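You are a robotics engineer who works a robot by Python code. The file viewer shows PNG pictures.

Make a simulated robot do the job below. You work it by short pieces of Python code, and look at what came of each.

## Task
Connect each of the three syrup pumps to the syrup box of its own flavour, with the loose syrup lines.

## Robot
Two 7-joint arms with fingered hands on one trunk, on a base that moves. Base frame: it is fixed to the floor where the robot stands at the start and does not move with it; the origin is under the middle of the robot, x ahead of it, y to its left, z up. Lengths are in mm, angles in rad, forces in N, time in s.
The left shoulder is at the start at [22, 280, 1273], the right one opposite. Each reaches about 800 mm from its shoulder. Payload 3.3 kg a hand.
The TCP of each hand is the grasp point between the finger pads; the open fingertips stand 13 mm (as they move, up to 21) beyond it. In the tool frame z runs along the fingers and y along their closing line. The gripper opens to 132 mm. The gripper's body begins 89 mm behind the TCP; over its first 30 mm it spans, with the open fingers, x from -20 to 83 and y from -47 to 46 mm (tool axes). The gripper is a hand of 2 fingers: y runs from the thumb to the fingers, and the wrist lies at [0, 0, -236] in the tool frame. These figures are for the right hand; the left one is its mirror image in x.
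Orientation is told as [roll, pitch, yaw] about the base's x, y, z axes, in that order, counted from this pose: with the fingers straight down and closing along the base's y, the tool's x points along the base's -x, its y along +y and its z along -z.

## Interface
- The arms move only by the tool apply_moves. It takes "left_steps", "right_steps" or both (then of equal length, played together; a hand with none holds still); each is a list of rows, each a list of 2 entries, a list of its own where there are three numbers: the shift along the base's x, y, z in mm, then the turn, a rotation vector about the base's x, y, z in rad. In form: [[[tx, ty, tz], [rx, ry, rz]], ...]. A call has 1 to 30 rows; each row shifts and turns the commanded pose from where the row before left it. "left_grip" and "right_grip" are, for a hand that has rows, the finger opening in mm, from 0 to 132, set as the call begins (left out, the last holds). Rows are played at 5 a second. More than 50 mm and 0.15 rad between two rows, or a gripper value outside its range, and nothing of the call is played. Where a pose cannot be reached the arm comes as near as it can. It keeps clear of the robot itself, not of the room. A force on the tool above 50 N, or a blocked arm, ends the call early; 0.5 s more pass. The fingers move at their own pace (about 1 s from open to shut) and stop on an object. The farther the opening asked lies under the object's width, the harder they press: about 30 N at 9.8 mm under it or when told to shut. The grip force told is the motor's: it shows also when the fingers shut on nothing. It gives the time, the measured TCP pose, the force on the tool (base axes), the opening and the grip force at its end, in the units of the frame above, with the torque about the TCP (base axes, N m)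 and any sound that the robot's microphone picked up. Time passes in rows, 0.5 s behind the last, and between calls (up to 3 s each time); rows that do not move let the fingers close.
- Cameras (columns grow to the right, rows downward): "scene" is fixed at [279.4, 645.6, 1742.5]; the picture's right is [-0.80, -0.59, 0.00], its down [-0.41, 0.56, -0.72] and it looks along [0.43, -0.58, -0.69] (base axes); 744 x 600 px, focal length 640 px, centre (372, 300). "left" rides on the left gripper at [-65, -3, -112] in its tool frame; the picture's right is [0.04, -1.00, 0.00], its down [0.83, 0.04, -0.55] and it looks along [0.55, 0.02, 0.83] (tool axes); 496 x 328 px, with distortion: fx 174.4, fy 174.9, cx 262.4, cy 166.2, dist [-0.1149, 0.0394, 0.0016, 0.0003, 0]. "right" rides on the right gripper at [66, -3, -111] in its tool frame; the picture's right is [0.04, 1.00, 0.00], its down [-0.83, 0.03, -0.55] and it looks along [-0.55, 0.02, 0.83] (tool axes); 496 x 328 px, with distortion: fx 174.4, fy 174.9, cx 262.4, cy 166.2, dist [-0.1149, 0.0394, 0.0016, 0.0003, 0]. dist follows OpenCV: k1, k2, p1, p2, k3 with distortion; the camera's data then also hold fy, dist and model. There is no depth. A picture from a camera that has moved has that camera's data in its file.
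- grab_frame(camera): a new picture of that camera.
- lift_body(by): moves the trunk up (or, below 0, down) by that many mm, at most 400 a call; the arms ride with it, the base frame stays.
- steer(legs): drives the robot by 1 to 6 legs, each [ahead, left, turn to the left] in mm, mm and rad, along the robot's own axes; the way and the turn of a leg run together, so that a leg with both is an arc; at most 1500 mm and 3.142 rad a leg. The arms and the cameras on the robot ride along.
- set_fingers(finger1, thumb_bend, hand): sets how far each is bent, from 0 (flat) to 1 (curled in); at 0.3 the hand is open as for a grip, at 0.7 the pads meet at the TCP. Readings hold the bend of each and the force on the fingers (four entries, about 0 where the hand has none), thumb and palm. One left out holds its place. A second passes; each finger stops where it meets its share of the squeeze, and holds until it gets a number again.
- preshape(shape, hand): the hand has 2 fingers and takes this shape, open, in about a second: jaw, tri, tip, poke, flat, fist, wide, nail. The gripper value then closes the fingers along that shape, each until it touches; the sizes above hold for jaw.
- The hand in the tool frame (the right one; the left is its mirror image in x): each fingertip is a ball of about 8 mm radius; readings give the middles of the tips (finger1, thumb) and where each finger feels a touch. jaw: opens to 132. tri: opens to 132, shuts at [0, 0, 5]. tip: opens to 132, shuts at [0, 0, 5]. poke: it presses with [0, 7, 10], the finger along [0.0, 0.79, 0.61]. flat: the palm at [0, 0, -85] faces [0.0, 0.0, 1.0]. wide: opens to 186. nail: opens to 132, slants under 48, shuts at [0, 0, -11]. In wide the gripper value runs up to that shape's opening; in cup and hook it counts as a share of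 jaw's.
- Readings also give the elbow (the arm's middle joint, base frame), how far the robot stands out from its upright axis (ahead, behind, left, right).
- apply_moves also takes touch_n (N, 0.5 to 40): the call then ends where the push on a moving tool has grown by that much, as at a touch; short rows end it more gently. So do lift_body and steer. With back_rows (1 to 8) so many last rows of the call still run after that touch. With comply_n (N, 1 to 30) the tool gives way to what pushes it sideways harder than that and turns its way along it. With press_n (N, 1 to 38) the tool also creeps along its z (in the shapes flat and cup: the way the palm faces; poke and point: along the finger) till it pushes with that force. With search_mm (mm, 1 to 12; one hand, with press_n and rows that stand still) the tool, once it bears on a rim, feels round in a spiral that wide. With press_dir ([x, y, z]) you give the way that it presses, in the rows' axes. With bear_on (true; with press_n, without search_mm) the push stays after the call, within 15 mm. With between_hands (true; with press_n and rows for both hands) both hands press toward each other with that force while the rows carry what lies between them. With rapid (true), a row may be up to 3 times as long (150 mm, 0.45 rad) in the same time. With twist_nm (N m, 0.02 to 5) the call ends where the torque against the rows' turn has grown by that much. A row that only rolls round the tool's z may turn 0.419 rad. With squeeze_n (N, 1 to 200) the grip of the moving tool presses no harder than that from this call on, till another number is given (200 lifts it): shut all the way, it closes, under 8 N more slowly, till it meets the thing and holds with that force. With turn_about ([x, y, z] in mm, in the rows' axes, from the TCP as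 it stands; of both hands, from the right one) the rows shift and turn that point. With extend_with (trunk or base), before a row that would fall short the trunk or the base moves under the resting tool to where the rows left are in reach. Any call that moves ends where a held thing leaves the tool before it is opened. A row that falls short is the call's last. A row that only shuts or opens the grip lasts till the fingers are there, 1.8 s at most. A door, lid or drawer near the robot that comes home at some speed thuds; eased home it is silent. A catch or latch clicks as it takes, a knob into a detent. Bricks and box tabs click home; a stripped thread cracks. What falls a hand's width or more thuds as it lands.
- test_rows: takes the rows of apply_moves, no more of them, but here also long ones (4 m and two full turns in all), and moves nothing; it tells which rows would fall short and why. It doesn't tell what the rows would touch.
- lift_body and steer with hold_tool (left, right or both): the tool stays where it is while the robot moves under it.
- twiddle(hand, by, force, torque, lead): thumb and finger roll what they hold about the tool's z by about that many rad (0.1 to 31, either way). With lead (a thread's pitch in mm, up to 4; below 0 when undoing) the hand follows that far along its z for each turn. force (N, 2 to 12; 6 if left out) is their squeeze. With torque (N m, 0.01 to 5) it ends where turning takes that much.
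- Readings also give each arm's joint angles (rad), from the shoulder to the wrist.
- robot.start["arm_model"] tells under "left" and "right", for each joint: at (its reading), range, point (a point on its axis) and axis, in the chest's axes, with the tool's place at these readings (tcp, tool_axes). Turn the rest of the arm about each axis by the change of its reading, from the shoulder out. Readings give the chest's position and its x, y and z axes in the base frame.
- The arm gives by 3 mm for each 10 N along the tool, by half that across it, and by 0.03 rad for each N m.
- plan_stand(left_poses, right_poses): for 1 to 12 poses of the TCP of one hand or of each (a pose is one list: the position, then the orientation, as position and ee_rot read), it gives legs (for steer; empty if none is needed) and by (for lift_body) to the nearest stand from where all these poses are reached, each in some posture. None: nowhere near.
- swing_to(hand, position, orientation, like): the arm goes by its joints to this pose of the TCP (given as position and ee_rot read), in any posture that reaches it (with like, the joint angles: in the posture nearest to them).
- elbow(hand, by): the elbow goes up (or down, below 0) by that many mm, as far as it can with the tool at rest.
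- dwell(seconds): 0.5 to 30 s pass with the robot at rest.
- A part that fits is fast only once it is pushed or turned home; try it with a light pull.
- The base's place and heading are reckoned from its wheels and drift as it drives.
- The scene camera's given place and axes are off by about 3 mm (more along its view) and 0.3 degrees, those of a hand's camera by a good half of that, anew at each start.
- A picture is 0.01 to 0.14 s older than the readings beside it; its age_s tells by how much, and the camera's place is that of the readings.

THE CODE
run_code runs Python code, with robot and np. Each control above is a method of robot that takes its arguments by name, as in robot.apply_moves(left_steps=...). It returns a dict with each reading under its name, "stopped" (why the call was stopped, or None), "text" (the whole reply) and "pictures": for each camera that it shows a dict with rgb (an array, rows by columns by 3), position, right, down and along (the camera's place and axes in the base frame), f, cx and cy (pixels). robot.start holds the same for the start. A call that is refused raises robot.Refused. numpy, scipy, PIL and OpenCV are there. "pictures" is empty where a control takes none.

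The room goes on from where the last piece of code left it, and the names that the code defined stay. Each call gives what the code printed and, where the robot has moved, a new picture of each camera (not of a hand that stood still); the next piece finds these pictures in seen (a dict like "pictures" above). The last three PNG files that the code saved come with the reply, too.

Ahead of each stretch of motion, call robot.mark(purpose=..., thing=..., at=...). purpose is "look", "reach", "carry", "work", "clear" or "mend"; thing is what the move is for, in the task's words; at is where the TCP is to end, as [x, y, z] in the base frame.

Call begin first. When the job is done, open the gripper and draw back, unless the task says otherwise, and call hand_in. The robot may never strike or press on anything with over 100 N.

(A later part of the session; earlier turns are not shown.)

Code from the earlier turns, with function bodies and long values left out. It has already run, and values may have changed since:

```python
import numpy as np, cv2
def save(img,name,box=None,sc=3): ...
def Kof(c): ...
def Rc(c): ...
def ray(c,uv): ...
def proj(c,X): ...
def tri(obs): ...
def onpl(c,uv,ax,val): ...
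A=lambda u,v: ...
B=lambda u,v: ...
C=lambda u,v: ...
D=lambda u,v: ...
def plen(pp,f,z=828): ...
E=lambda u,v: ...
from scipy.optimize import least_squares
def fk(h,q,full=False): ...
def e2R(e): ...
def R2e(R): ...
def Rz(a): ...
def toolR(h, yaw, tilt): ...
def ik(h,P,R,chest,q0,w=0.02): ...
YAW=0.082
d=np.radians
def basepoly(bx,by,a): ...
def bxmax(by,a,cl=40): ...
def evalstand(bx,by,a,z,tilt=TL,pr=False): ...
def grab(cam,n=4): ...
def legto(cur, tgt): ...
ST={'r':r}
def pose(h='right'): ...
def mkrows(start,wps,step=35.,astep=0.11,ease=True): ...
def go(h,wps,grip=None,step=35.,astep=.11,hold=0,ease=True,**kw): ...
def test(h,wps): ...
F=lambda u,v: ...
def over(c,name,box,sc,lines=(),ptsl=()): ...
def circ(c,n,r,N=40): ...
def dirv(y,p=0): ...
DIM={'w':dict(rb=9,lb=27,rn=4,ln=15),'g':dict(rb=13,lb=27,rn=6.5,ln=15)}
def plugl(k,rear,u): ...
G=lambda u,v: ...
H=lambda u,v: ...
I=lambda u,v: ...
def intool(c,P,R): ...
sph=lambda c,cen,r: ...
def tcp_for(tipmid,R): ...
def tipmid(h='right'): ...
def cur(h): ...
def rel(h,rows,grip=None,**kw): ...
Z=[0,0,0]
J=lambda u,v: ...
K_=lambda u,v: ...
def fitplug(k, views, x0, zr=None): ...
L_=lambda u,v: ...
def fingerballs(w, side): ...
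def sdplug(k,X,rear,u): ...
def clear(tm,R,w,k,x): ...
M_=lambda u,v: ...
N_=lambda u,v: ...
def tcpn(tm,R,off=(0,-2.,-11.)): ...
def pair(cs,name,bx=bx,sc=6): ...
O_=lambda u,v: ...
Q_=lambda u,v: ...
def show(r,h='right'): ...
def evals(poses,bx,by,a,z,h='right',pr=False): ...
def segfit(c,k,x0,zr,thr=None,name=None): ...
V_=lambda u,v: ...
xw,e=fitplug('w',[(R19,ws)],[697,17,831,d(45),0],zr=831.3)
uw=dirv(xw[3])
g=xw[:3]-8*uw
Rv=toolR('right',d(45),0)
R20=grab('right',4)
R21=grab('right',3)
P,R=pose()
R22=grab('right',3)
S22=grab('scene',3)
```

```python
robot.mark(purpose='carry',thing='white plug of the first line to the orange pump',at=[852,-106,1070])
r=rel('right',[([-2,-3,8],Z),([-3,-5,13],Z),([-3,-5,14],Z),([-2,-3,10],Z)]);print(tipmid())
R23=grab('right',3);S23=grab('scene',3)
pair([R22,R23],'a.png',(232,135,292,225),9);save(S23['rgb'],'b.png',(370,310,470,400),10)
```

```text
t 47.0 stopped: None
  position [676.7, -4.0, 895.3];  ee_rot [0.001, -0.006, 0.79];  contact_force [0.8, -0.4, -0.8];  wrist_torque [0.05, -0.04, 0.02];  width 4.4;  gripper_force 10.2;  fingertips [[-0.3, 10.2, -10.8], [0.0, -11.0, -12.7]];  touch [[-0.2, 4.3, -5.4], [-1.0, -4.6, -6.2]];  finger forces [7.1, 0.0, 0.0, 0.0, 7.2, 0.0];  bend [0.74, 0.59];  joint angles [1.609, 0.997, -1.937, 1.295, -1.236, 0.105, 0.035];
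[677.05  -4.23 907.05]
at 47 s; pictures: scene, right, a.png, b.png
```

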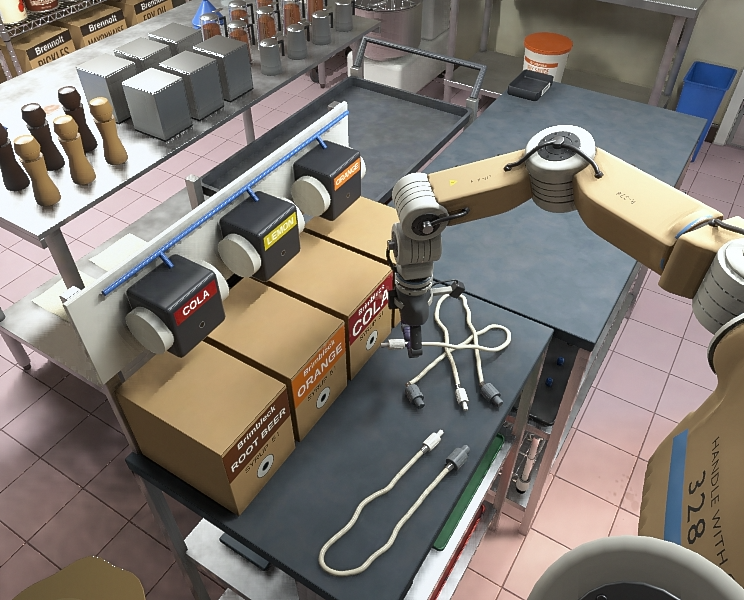

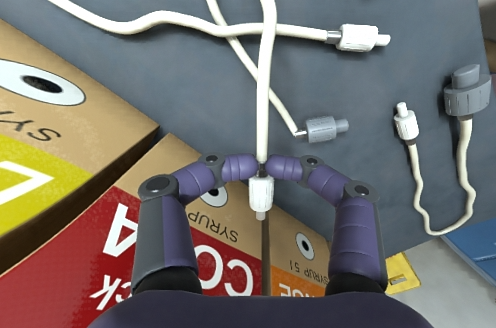

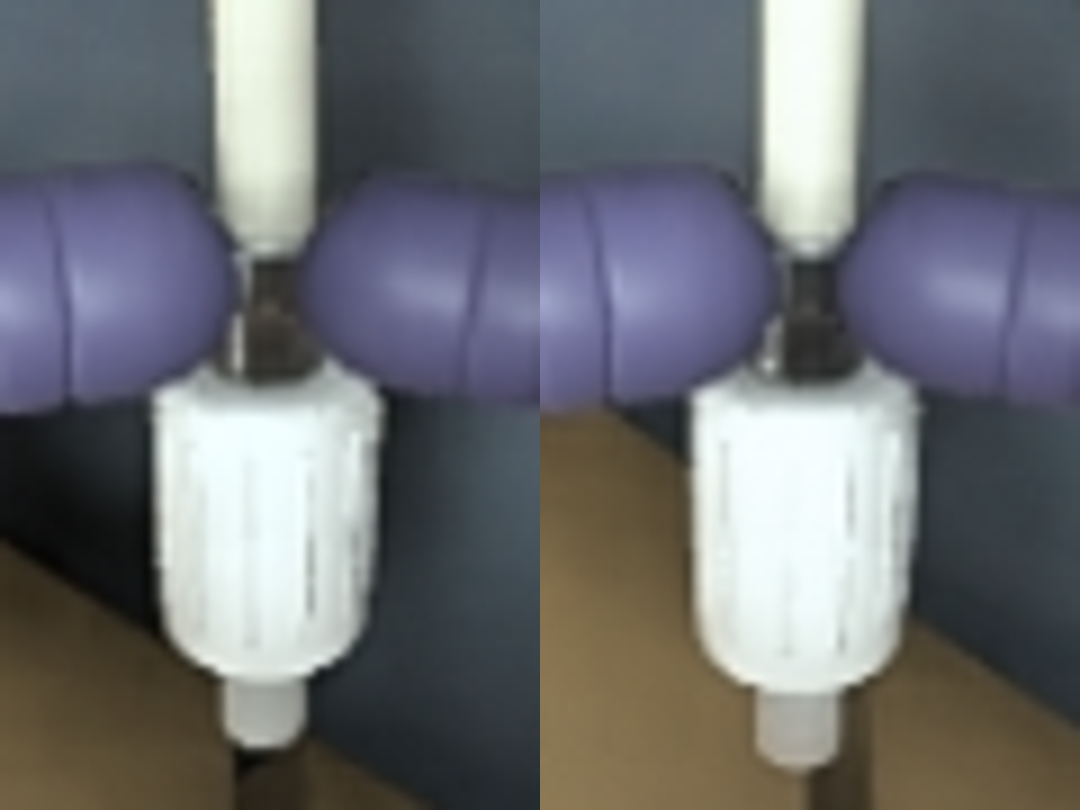

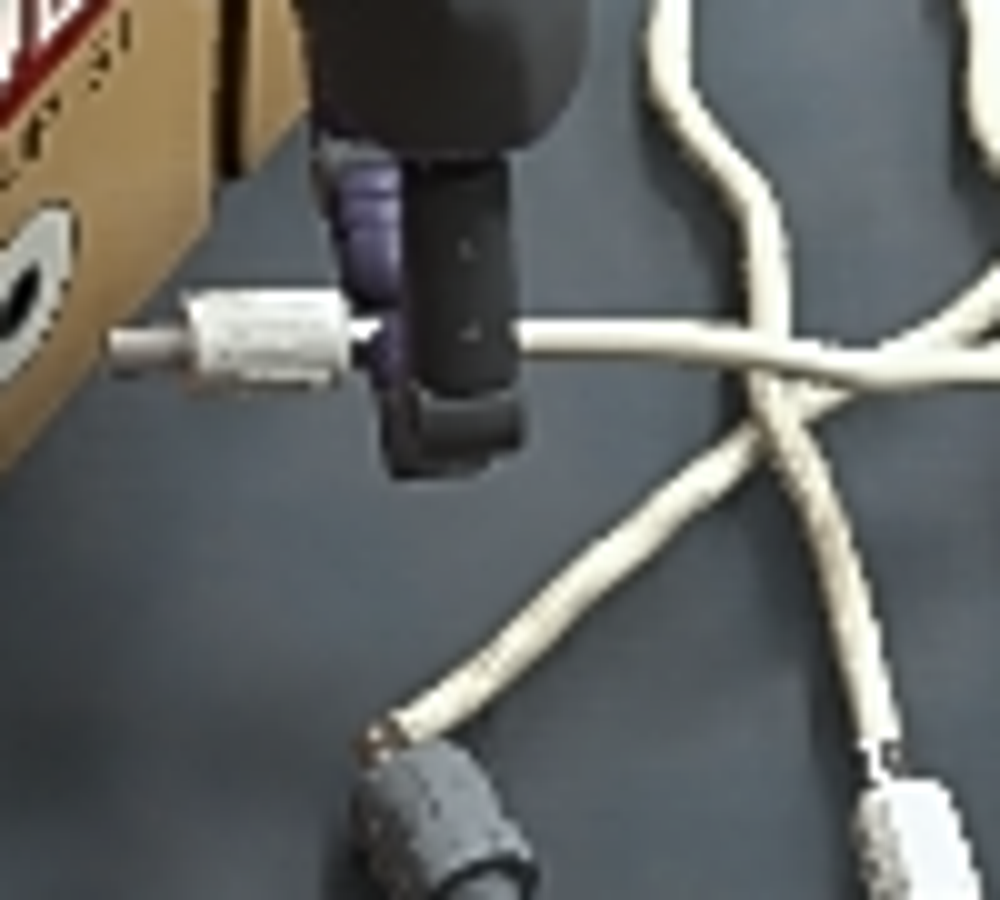

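```python
tv=d(-6)
PV={'pO':((852,-106,1068),YAW,tv),'pL':((836,84,1068),YAW,tv),'pC':((821,272,1068),YAW,tv),'bC':((720,-4,853),YAW,d(5)),'bO':((707,152,853),YAW,d(5)),'bL':((733,-160,853),YAW,d(5)),
'g3':((550,-60,827),d(156),0),'g2':((655,24,827),d(148),0),'g1':((507,125,827),d(-94),0),'w1':((558,120,824),d(-94),0)}
for a,by,z in ((1.3,120,1330),(1.45,100,1330),(1.45,160,1330),(1.65,100,1330),(1.65,100,1270)):
    bx=bxmax(by,a,40);print(a,by,z,round(bx),evals(PV,bx,by,a,z))
```

```text
1.3 120 1330 115 [ 0.62  0.35  0.    0.74  0.7   0.68  0.45  0.64 -0.08  0.  ]
1.45 100 1330 136 [ 0.45  0.44 -0.2   0.67  0.6   0.49  0.46  0.57  0.19  0.04]
1.45 160 1330 131 [ 0.32  0.41  0.4   0.74  0.58  0.28  0.53  0.67 -0.06 -0.1 ]
1.65 100 1330 169 [ 0.18  0.19  0.42  0.61  0.47  0.21  0.35  0.58 -0.04 -0.05]
1.65 100 1270 169 [ 0.16  0.1   0.3   0.    0.3  -0.31  0.16  0.39 -0.15 -0.08]
at 47 s; pictures: none, as the robot has not moved
```

```python
c0=ST['r']['robot x, y, heading'];m=[84,188,1.03];t=[128,150,1.42]
for b in (m,t): print(evals({'h':((677,-4,895),d(45),0)},*b,1270,pr=True))
legs=[legto(c0,m),legto(m,t)];print(legs)
r=robot.steer(legs=legs,hold_tool='right');ST['r']=r;show(r);print(r['robot x, y, heading'],r['chest position'],r['right_elbow'],r['left_position'])
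R24=grab('right',3);S24=grab('scene',3)
pair([R23,R24],'a.png',(232,135,292,235),9)
```

```text
h [ 0.74  1.88 -1.39  1.84 -0.92  0.07  0.25] 0.0 0.0 0.55 [ 561. -118. 1320.]
[0.55]
h [ 0.48  2.21 -2.12  2.09 -0.02  0.03  0.32] 0.0 0.0 0.36 [ 643.    9. 1399.]
[0.36]
[[-33.677972238513576, -31.146429164097054, 0.517], [-20.969641719229294, -54.62090637099435, 0.3899999999999999]]
t 55.1 stopped: None
  position [676.0, 0.5, 894.6];  ee_rot [-0.002, 0.003, 0.796];  contact_force [0.3, 0.0, -0.1];  wrist_torque [0.0, -0.02, -0.01];  width 4.1;  gripper_force 9.8;  fingertips [[-0.3, 10.2, -10.8], [0.0, -11.0, -12.7]];  touch [[-1.2, 3.9, -5.9], [-0.7, -4.9, -6.5]];  finger forces [7.2, 0.1, 0.0, 0.0, 7.3, 0.0];  bend [0.74, 0.59];  joint angles [1.37, 2.562, -1.96, 2.073, -1.044, -0.077, 0.08];
[126.1, 149.5, 1.421] [130.2, 154.2, 1267.5] [555.3, -120.4, 1307.0] [-47.2, 518.2, 1255.8]
at 55 s; pictures: scene, right, left, a.png
```

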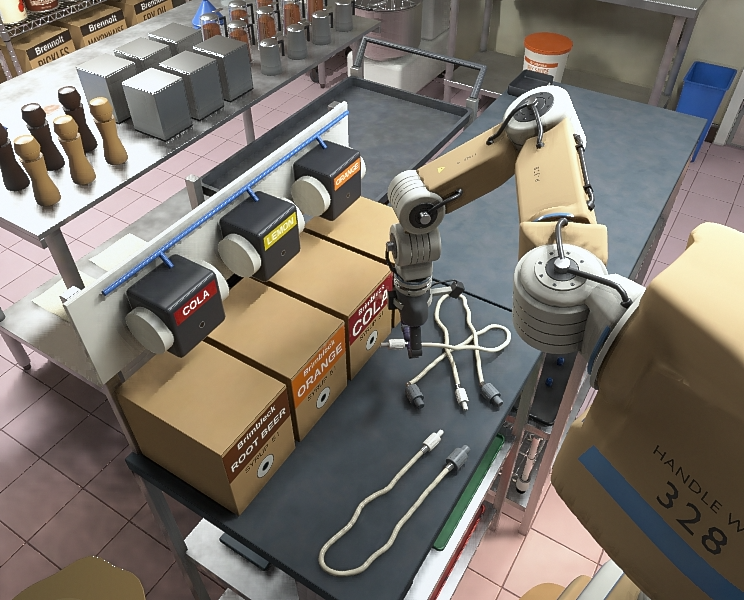

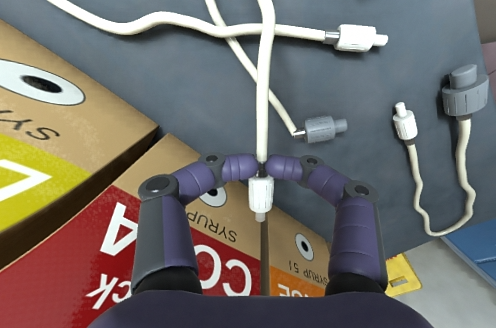

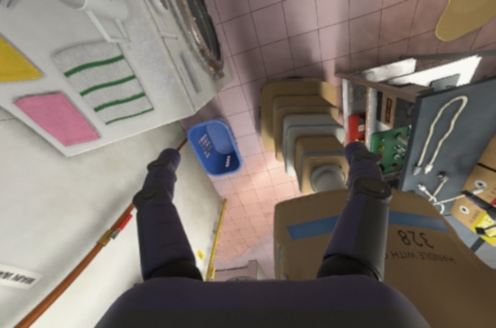

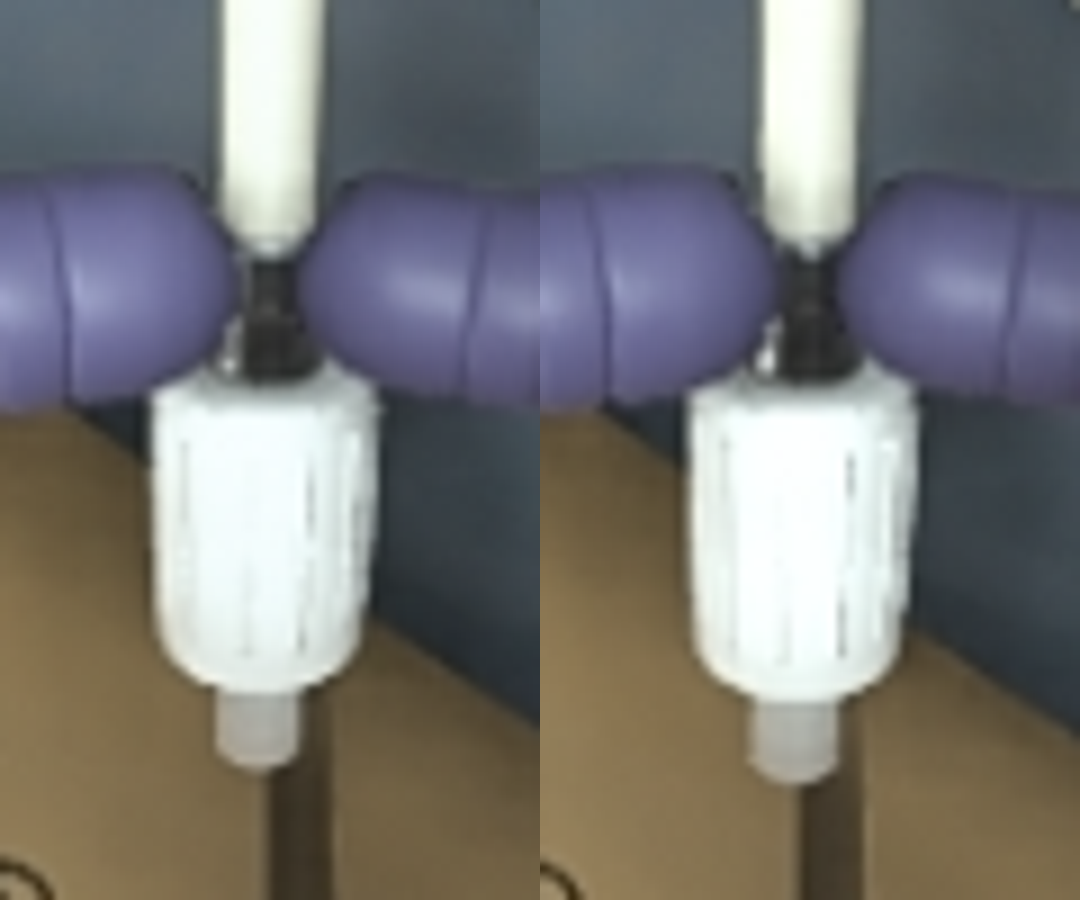

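```python
r=robot.lift_body(by=60);ST['r']=r;show(r)
RI=toolR('right',YAW,d(-3))
wps=[(np.array([700,-55,1020.]),toolR('right',d(26),d(0))),(np.array([780,-108,1064.]),RI)]
test('right',wps+[(np.array([853,-102,1066.]),toolR('right',YAW,d(-10)))])
R25=grab('right',2);pair([R24,R25],'a.png',(232,135,292,235),9)
```

```text
t 56.4 stopped: None
  position [676.5, 1.2, 954.4];  ee_rot [-0.002, 0.004, 0.796];  contact_force [-0.3, 0.1, 0.8];  wrist_torque [0.01, 0.0, 0.02];  width 3.8;  gripper_force 10.2;  fingertips [[-0.1, 9.5, -10.4], [-0.8, -11.8, -10.8]];  touch [[-0.3, 3.2, -4.5], [-0.3, -4.9, -5.1]];  finger forces [7.1, 0.1, 0.0, 0.0, 7.0, 0.0];  bend [0.74, 0.59];  joint angles [0.902, 2.386, -2.079, 2.107, -0.497, 0.003, 0.209];
every row is in reach
right fingertips at the last pose, as now bent (base frame): [[854.0, -92.0, 1077.0], [856.0, -112.0, 1077.0]]
at 57 s; pictures: scene, right, left, a.png
```

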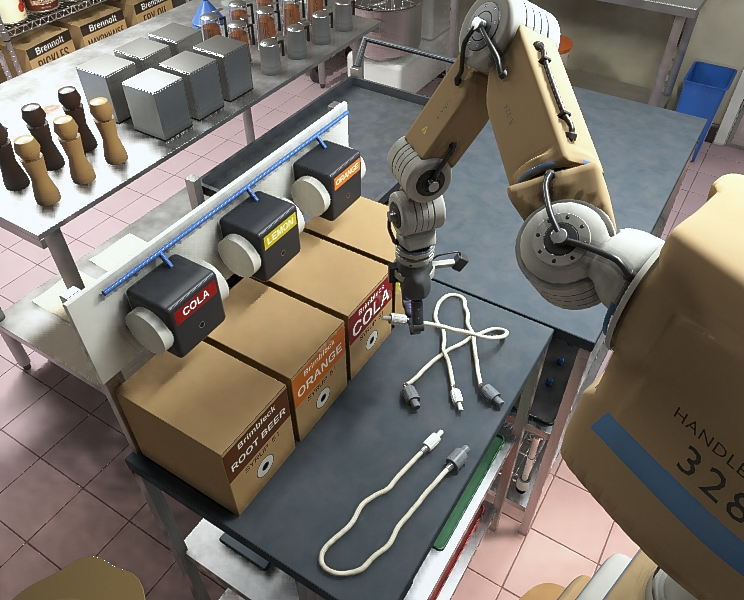

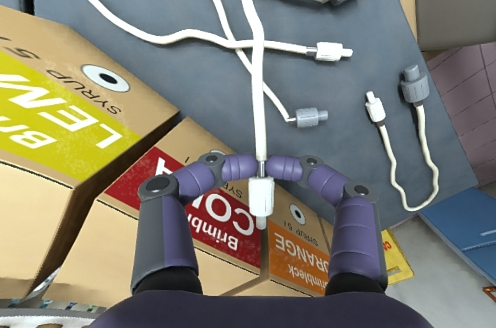

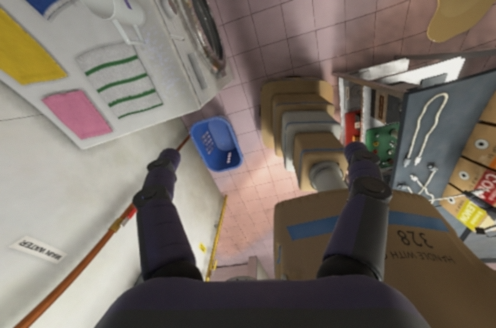

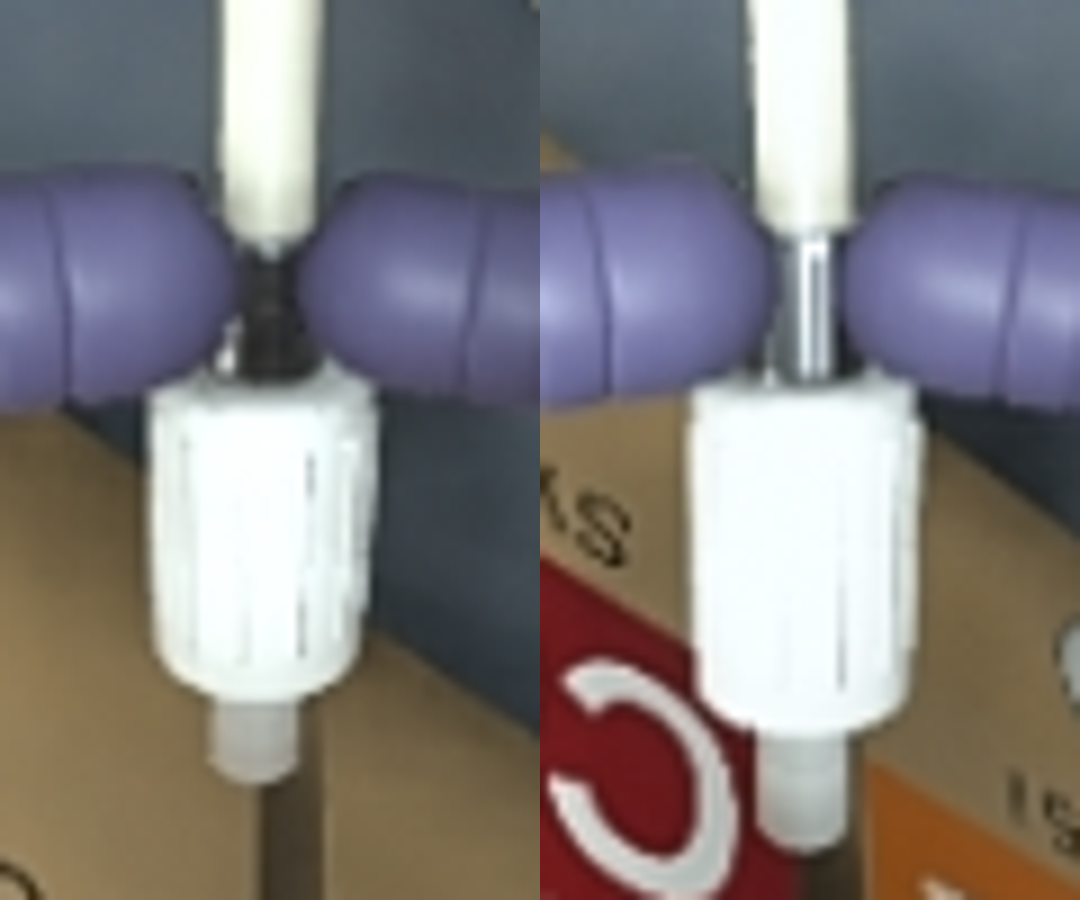

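```python
r=go('right',wps,step=22,astep=.09)
R26=grab('right',4);S26=grab('scene',3);P,R=pose()
save(R26['rgb'],'a.png',(202,135,322,295),7);save(S26['rgb'],'b.png',(290,130,540,420),4)
```

```text
t 60.0 stopped: None
  position [780.6, -108.1, 1063.3];  ee_rot [0.001, 0.048, 0.083];  contact_force [-0.2, -0.3, -0.7];  wrist_torque [-0.01, -0.02, 0.04];  width 3.6;  gripper_force 10.0;  fingertips [[-0.1, 9.5, -10.4], [-0.8, -11.8, -10.8]];  touch [[-3.5, 4.0, -4.8], [-1.9, -5.3, -4.9]];  finger forces [7.7, 0.0, 0.0, 0.1, 7.5, 0.0];  bend [0.74, 0.59];  joint angles [0.586, 2.363, -2.094, 1.482, -0.291, 0.757, 0.771];
at 60 s; pictures: scene, right, a.png, b.png
```

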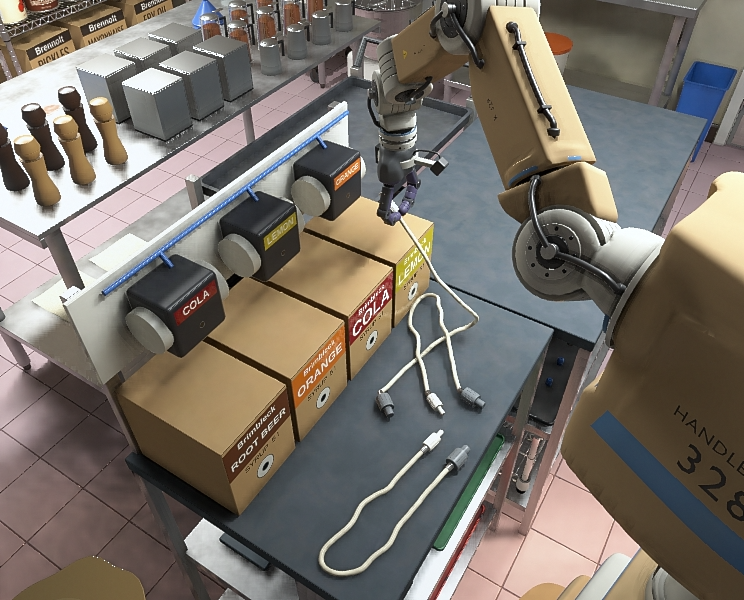

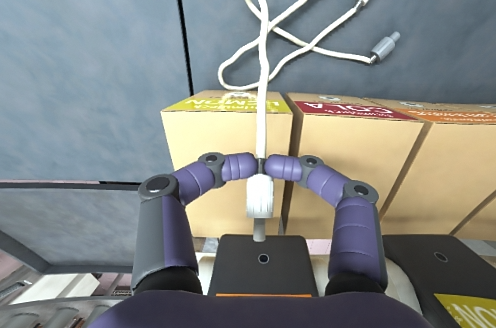

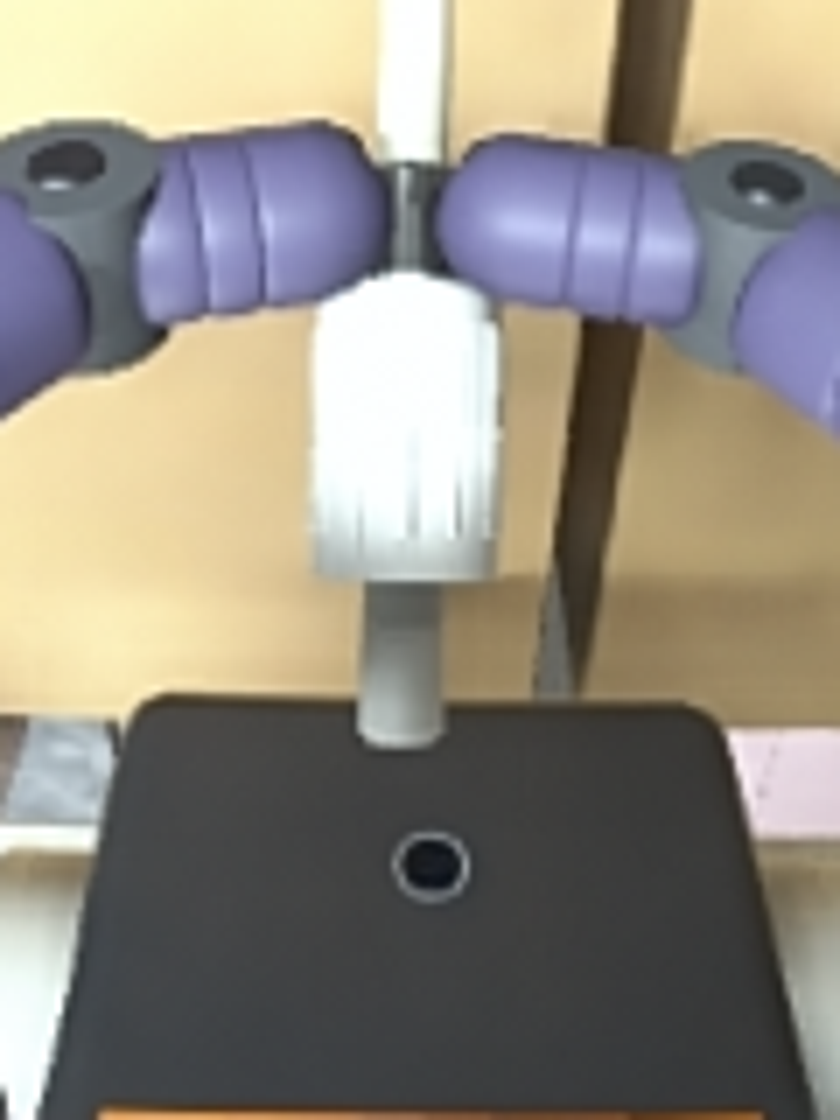

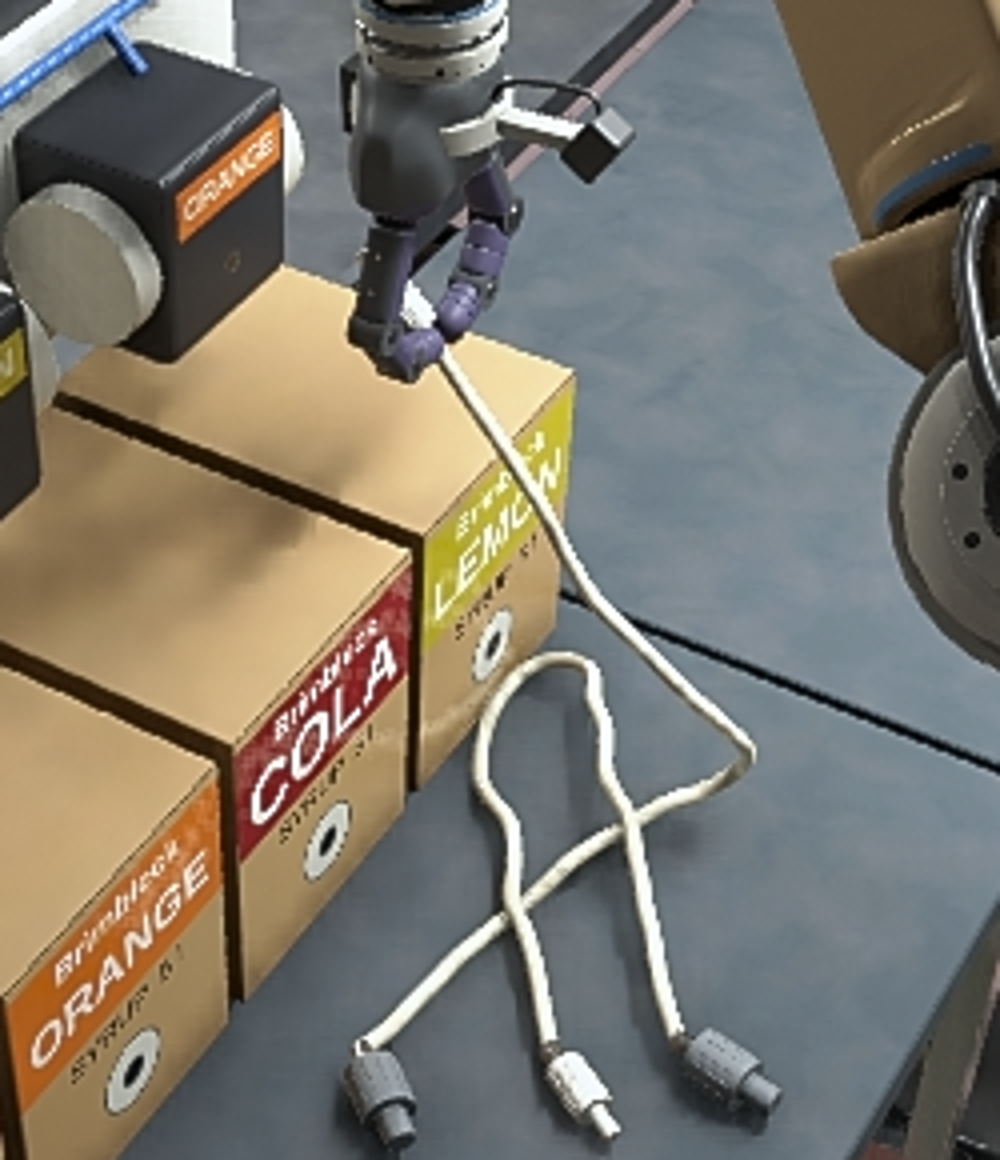

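```python
W_=lambda u,v:(202+u/7-.5,135+v/7-.5)
print('port',onpl(R26,W_(431,866),2,1076.5),'lemon pump',onpl(R26,(441,257.3),2,1076.5))
# refine the plug's sizes on the view where it lay on the table, and on the side view
def sdf_res(views,rear,u,D_):
    rays=[ray(c,uv) for c,uvs in views for uv in uvs]
    O=np.array([a for a,b in rays]);V=np.array([b for a,b in rays])
    t0=np.sum((rear+20*u-O)*V,1);X=O[:,None]+(t0[:,None]+np.linspace(-45,45,721))[...,None]*V[:,None]
    q=X-rear;a=q@u;rr=np.linalg.norm(q-a[...,None]*u,axis=-1)
    def cyl(a0,a1,r0,e):
        dx=np.maximum(a0+e-a,a-a1+e);dy=rr-r0+e
        return np.minimum(np.maximum(dx,dy),0)+np.hypot(np.maximum(dx,0),np.maximum(dy,0))-e
    return np.minimum(cyl(0,D_['lb'],D_['rb'],1.5),cyl(0,D_['lb']+D_['ln'],D_['rn'],1.)).min(1)
X9=lambda u,v:(215+u/9-.5,115+v/9-.5)
s21=[X9(*p) for p in [(309,590),(313,680),(320,780),(345,822),(378,843),(381,885),(400,906),(425,911),(450,904),(466,885),(470,843),(505,818),(524,780),(533,680),(541,590),(325,563),(525,563)]]
s26=[W_(*p) for p in [(314,350),(313,450),(313,550),(322,578),(350,581),(470,582),(492,576),(499,530),(502,430),(502,340),(364,620),(359,720),(375,745),(402,749),(430,745),(444,720),(441,620),(405,270),(360,279),(450,277),(325,303),(488,300)]]
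P21=np.array([686.1,10.4,823.6]);Rt21=e2R([0.002,-0.003,0.792])
C21=intool(R21,P21,Rt21);C26=intool(R26,P,R)
def udir(y,p): return np.array([-np.cos(y)*np.cos(p),np.sin(y)*np.cos(p),-np.sin(p)])   # tool frame, right hand
def f(x):
    D_=dict(rb=x[0],lb=x[1],rn=x[2],ln=x[3]);piv=np.array([0,x[4],x[5]])
    u1=udir(x[6],x[7]);u2=udir(x[8],x[9])
    return np.r_[sdf_res([(C21,s21)],piv+x[10]*u1,u1,D_),sdf_res([(C26,s26)],piv+x[11]*u2,u2,D_),(x[5]+6)*.7,(x[7]-.02)*20,(x[10]-x[11])*.2]
o=least_squares(f,[9,27,4,15,-.5,-6,0,0,0,.8,8,8],x_scale=[1,1,1,1,1,1,.03,.03,.03,.03,1,1]);x=o.x
print(x[:6],np.degrees(x[6:10]),x[10:],np.sqrt(np.mean(o.fun**2)))
```

```text
port [ 887.86  -94.15 1076.5 ] lemon pump [ 871.13  101.33 1076.5 ]
[ 9.15 27.21  3.85 14.25 -0.49 -6.17] [ 3.3   1.57 -1.57 49.63] [13.07 10.8 ] 0.47066128968656207
at 60 s; pictures: none, as the robot has not moved
```

```python
DIM['w']=dict(rb=9.15,lb=27,rn=3.85,ln=14.5)
RI=toolR('right',YAW,0)
r=go('right',[(np.array([829,-98.5,1037.]),RI)],step=14)
R27=grab('right',4);S27=grab('scene',4);P,R=pose()
save(R27['rgb'],'a.png',(222,150,302,270),10);save(S27['rgb'],'b.png',(320,150,480,350),6)
```

```text
t 61.4 stopped: None
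  position [828.5, -99.5, 1037.1];  ee_rot [0.003, 0.001, 0.086];  contact_force [-0.1, -0.1, -0.6];  wrist_torque [0.01, 0.02, 0.01];  width 3.7;  gripper_force 10.0;  fingertips [[-0.1, 9.5, -10.4], [-0.8, -11.8, -10.8]];  touch [[-3.0, 3.3, -4.4], [-3.0, -5.6, -3.6]];  finger forces [7.5, 0.1, 0.0, 0.0, 7.5, 0.1];  bend [0.74, 0.59];  joint angles [0.677, 2.225, -2.121, 1.29, -0.291, 0.77, 0.801];
at 62 s; pictures: scene, right, a.png, b.png
```

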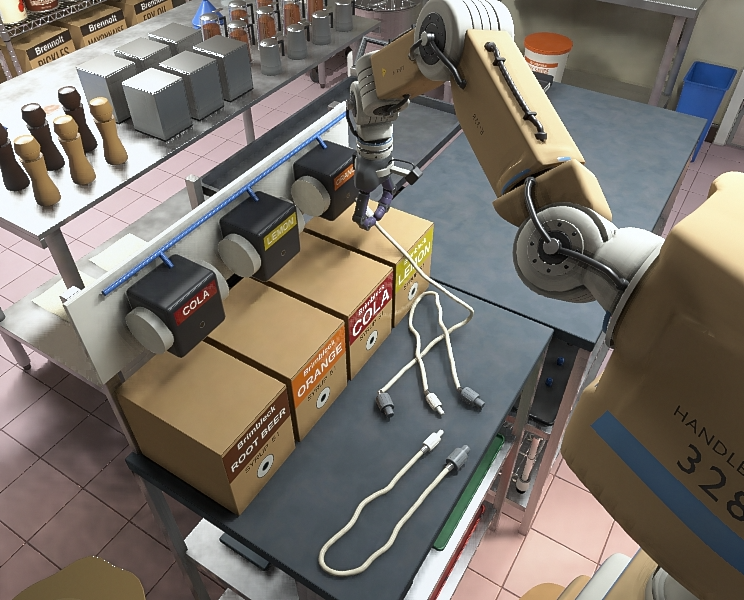

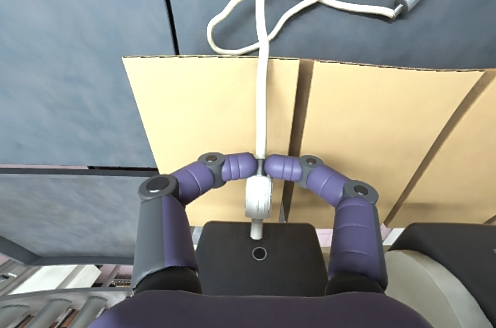

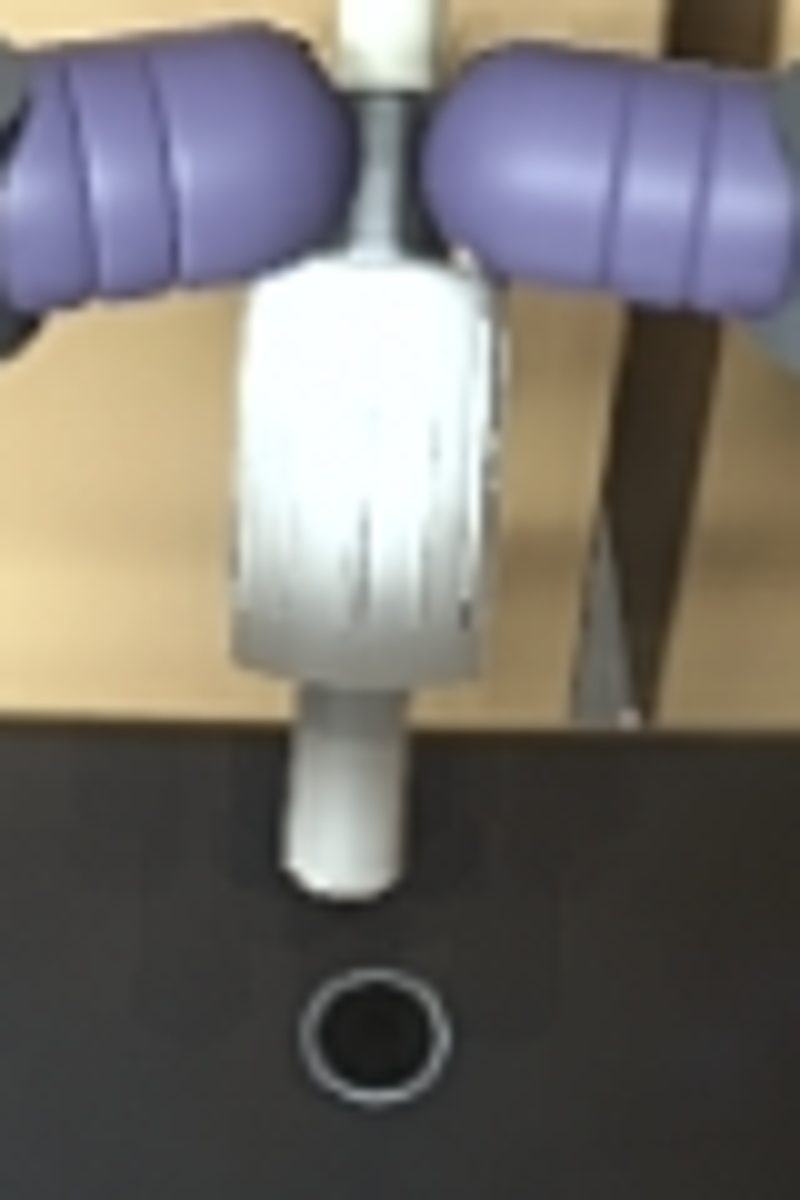

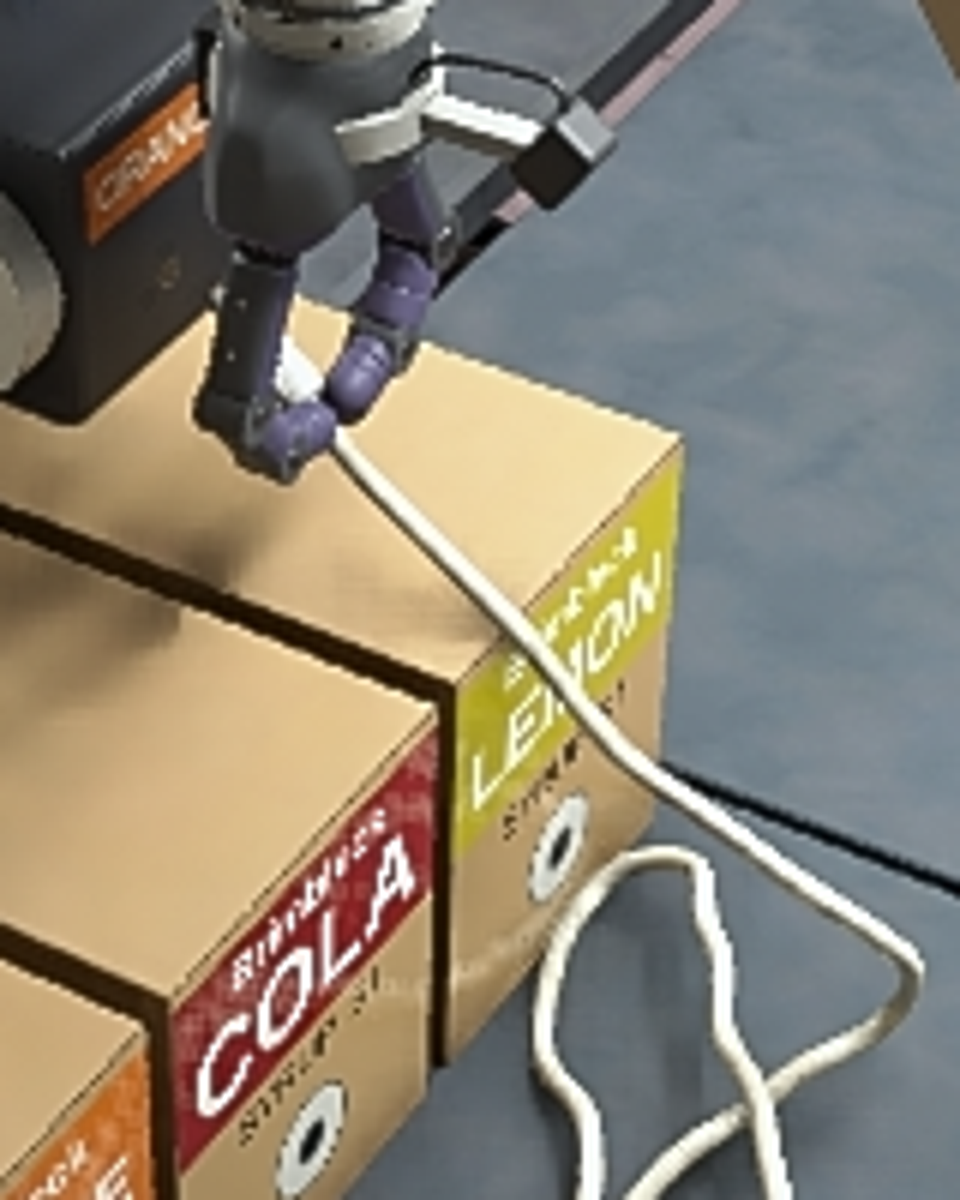

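```python
Y_=lambda u,v:(222+u/10-.5,150+v/10-.5)
pO,res=tri([(R26,W_(431,866)),(R27,Y_(375,1036))]);print(pO,res,onpl(R27,Y_(375,1036),2,1076.5))
def fithand(c,P,R,sil,k,p0,L0=10.8,zp=-6.1,wz=.7,wl=.3):
    Ct=intool(c,P,R);D_=DIM[k]
    def f(x):
        u=udir(x[2],x[3]);return np.r_[sdf_res([(Ct,sil)],np.array([0,x[0],x[1]])+x[4]*u,u,D_),(x[1]-zp)*wz,(x[4]-L0)*wl]
    o=least_squares(f,[-.5,zp,0,p0,L0],x_scale=[1,1,.03,.03,1]);x=o.x;u=udir(x[2],x[3])
    piv=P+R@np.array([0,x[0],x[1]]);uw=R@u;rear=piv+x[4]*uw;nose=rear+(D_['lb']+D_['ln'])*uw
    print('pivot(tool)',x[:2],'L',x[4].round(1),'rel yaw,pitch',np.degrees(x[2:4]),'world yaw,pitch',np.degrees([np.arctan2(uw[1],uw[0]),np.arcsin(uw[2])]),'nose',nose,'rms',np.sqrt(np.mean(o.fun**2)).round(2))
    return piv,rear,uw,nose
s27=[Y_(*p) for p in [(240,350),(234,480),(231,620),(238,665),(290,684),(420,689),(478,675),(490,600),(502,480),(508,350),(294,740),(281,850),(298,885),(340,899),(380,894),(403,868),(408,740),(370,259),(310,262),(440,266),(255,288),(490,292)]]
piv,rear,uw,nose=fithand(R27,P,R,s27,'w',.7)
over(R27,'a.png',(222,150,302,270),9,plugl('w',rear,uw)+[circ(pO,dirv(YAW),4.6)]+[sph(R27,P+R@np.array(t),8) for t in ST['r']['right_fingertips']])
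```

```text
[ 898.54  -92.35 1070.44] [0.54 0.54] [ 888.56  -92.99 1076.5 ]
pivot(tool) [ 0.32 -6.02] L 10.6 rel yaw,pitch [-2.64 42.46] world yaw,pitch [ 2.14 42.39] nose [ 866.92  -97.77 1078.24] rms 0.27
at 62 s; pictures: a.png
```

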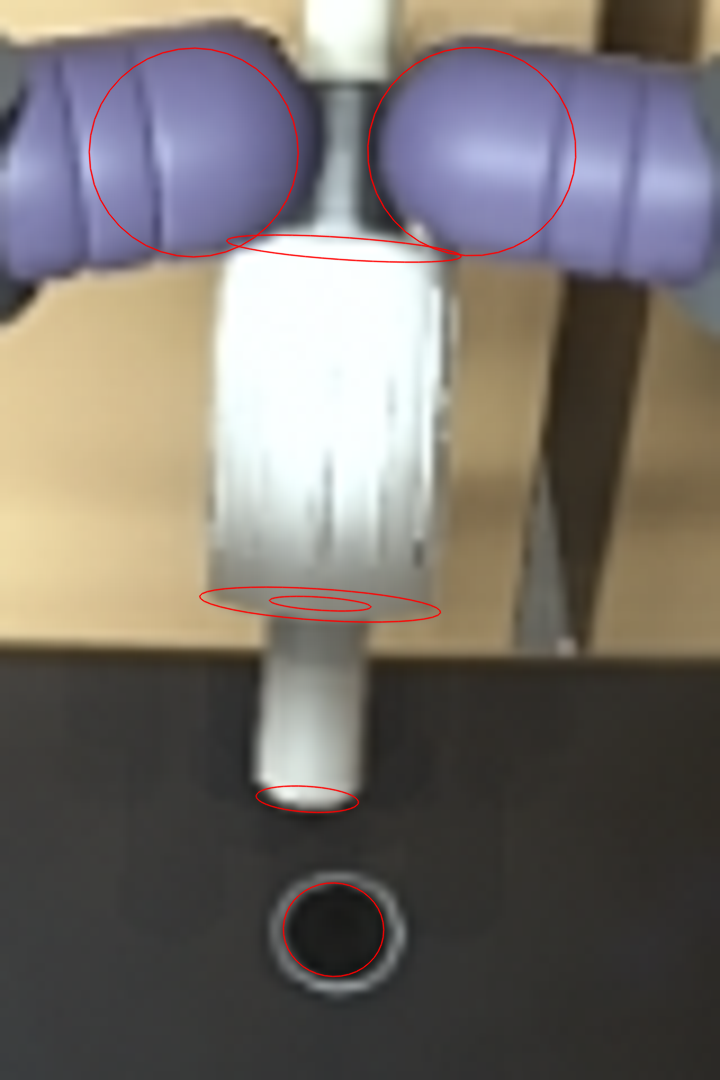

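```python
robot.mark(purpose='work',thing='white plug of the first line: level it in the grip',at=[826,-97,998])
r=go('right',[(np.array([826,-97.5,998.]),RI)],step=12)
R28=grab('right',3);S28=grab('scene',3)
r=rel('right',[(Z,Z)]*4,grip=0,squeeze_n=25)
R29=grab('right',3);P,R=pose()
pair([R28,R29],'a.png',(222,140,302,250),8);save(S28['rgb'],'b.png',(320,170,480,350),6)
```

```text
t 63.2 stopped: None
  position [826.8, -97.9, 999.3];  ee_rot [0.0, 0.002, 0.076];  contact_force [0.7, 0.2, 0.0];  wrist_torque [0.04, 0.0, 0.02];  width 2.5;  gripper_force 10.0;  fingertips [[-0.1, 9.5, -10.4], [-0.8, -11.8, -10.8]];  touch [[-3.0, 3.5, -5.0], [-3.4, -6.7, -3.9]];  finger forces [8.2, 0.0, 0.0, 0.0, 8.5, 0.1];  bend [0.74, 0.59];  joint angles [0.789, 2.164, -2.213, 1.271, -0.283, 0.698, 0.813];
t 64.0 stopped: None
  position [826.9, -97.9, 999.3];  ee_rot [0.0, 0.002, 0.075];  contact_force [-0.3, 0.1, 1.1];  wrist_torque [-0.01, -0.02, -0.01];  width 0.6;  gripper_force 24.9;  fingertips [[0.5, 8.1, -11.1], [0.3, -10.4, -10.2]];  touch [[-0.7, 2.9, -3.6], [-2.0, -5.9, -3.2]];  finger forces [22.0, 0.0, 0.1, 0.0, 21.6, 0.1];  bend [0.75, 0.6];  joint angles [0.787, 2.162, -2.211, 1.271, -0.283, 0.698, 0.813];
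at 64 s; pictures: scene, right, a.png, b.png
```

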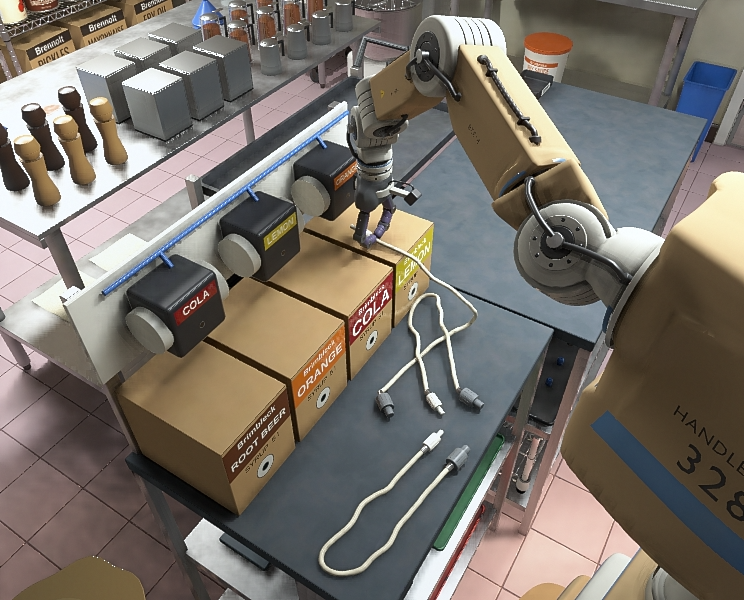

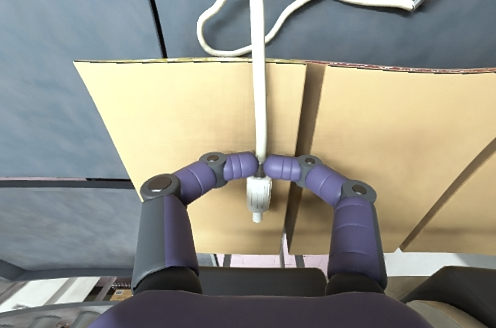

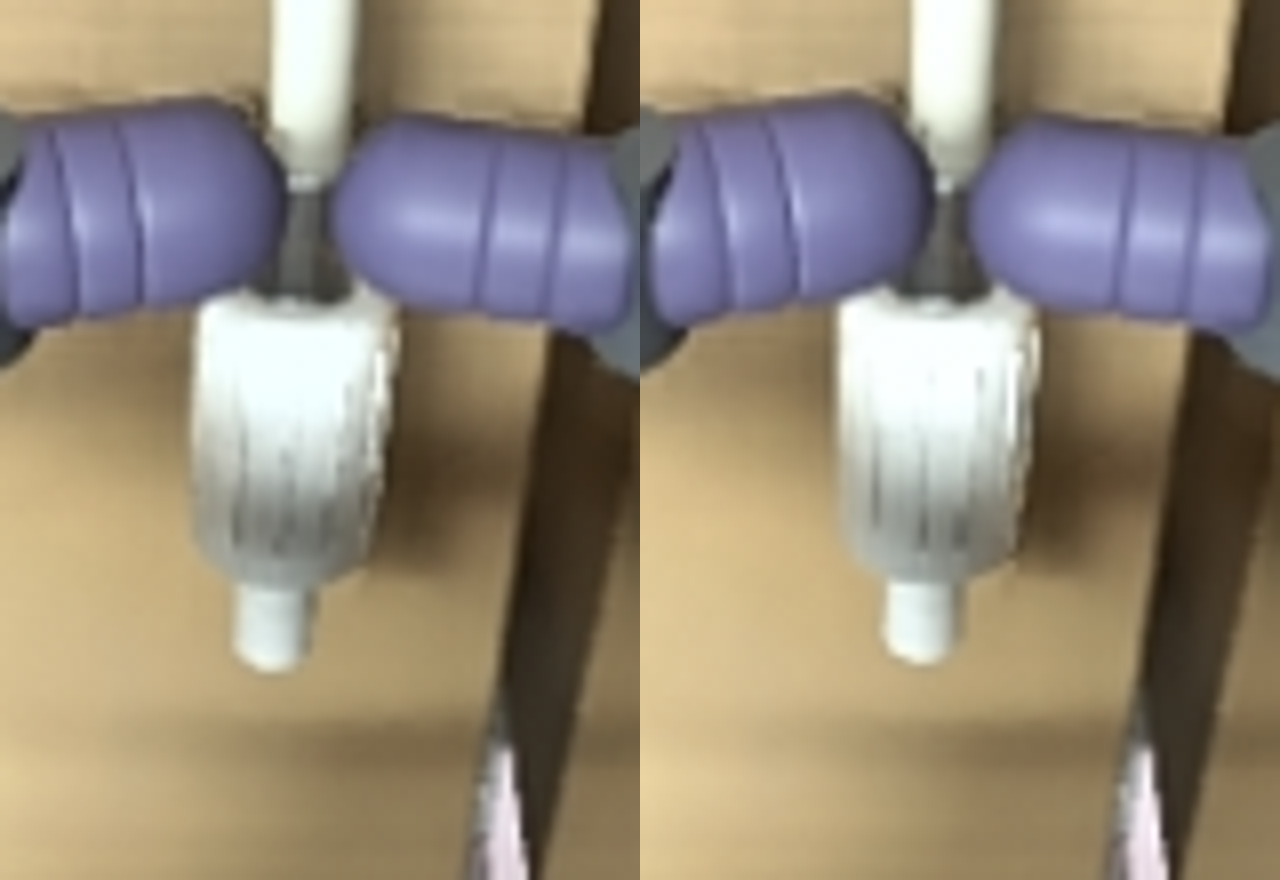

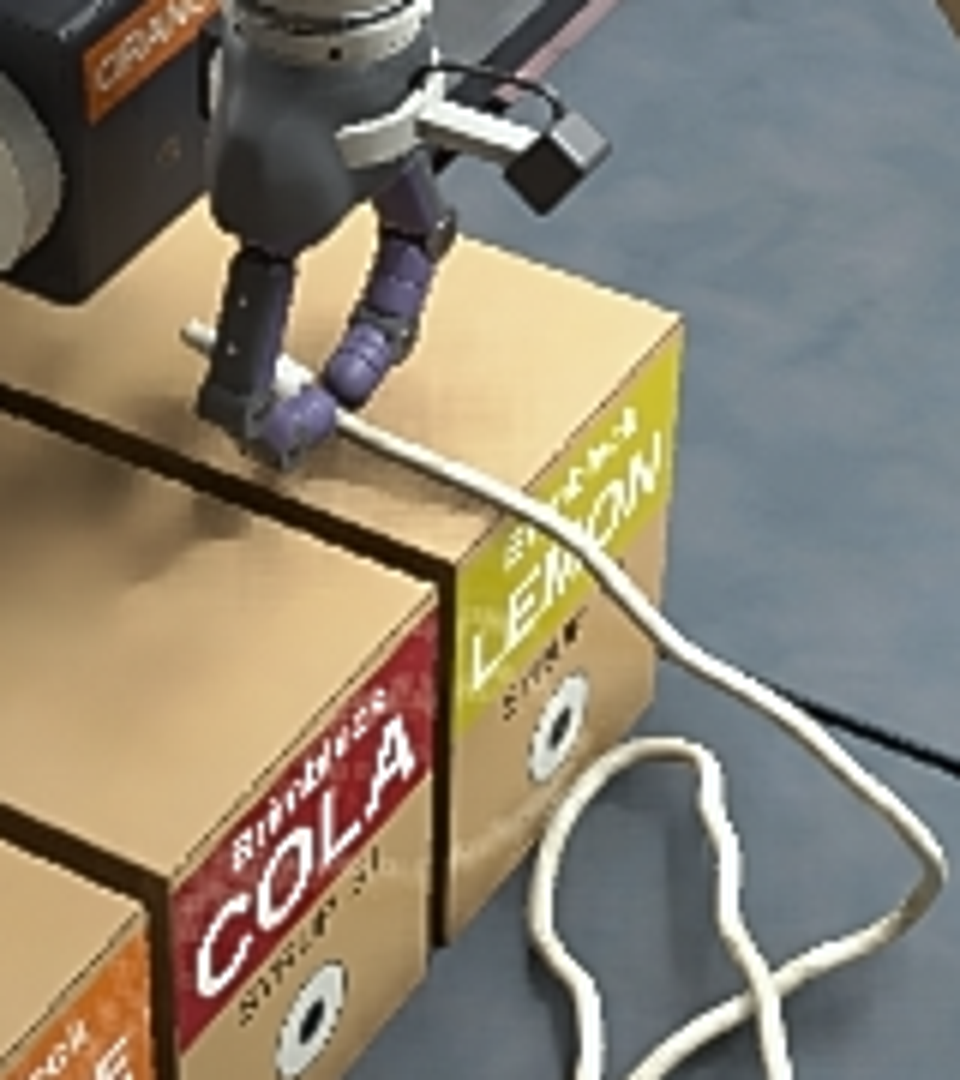

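```python
robot.mark(purpose='carry',thing='white plug of the first line to the orange pump',at=[852,-96,1070])
r=go('right',[(np.array([824,-97.5,1035.]),RI)],step=12)
R30=grab('right',3);S30=grab('scene',3);P,R=pose()
pair([R29,R30],'a.png',(222,140,302,270),7);save(S30['rgb'],'b.png',(320,150,480,330),6)
```

```text
t 65.4 stopped: None
  position [823.3, -96.3, 1033.4];  ee_rot [-0.001, 0.0, 0.086];  contact_force [0.2, -0.2, -0.2];  wrist_torque [0.0, -0.01, 0.01];  width 0.2;  gripper_force 25.2;  fingertips [[0.5, 8.1, -11.1], [0.3, -10.4, -10.2]];  touch [[-1.6, 3.3, -3.2], [-1.0, -6.9, -3.3]];  finger forces [22.6, 0.1, 0.0, 0.0, 24.0, 0.0];  bend [0.75, 0.6];  joint angles [0.677, 2.239, -2.11, 1.33, -0.3, 0.735, 0.799];
at 65 s; pictures: scene, right, a.png, b.png
```

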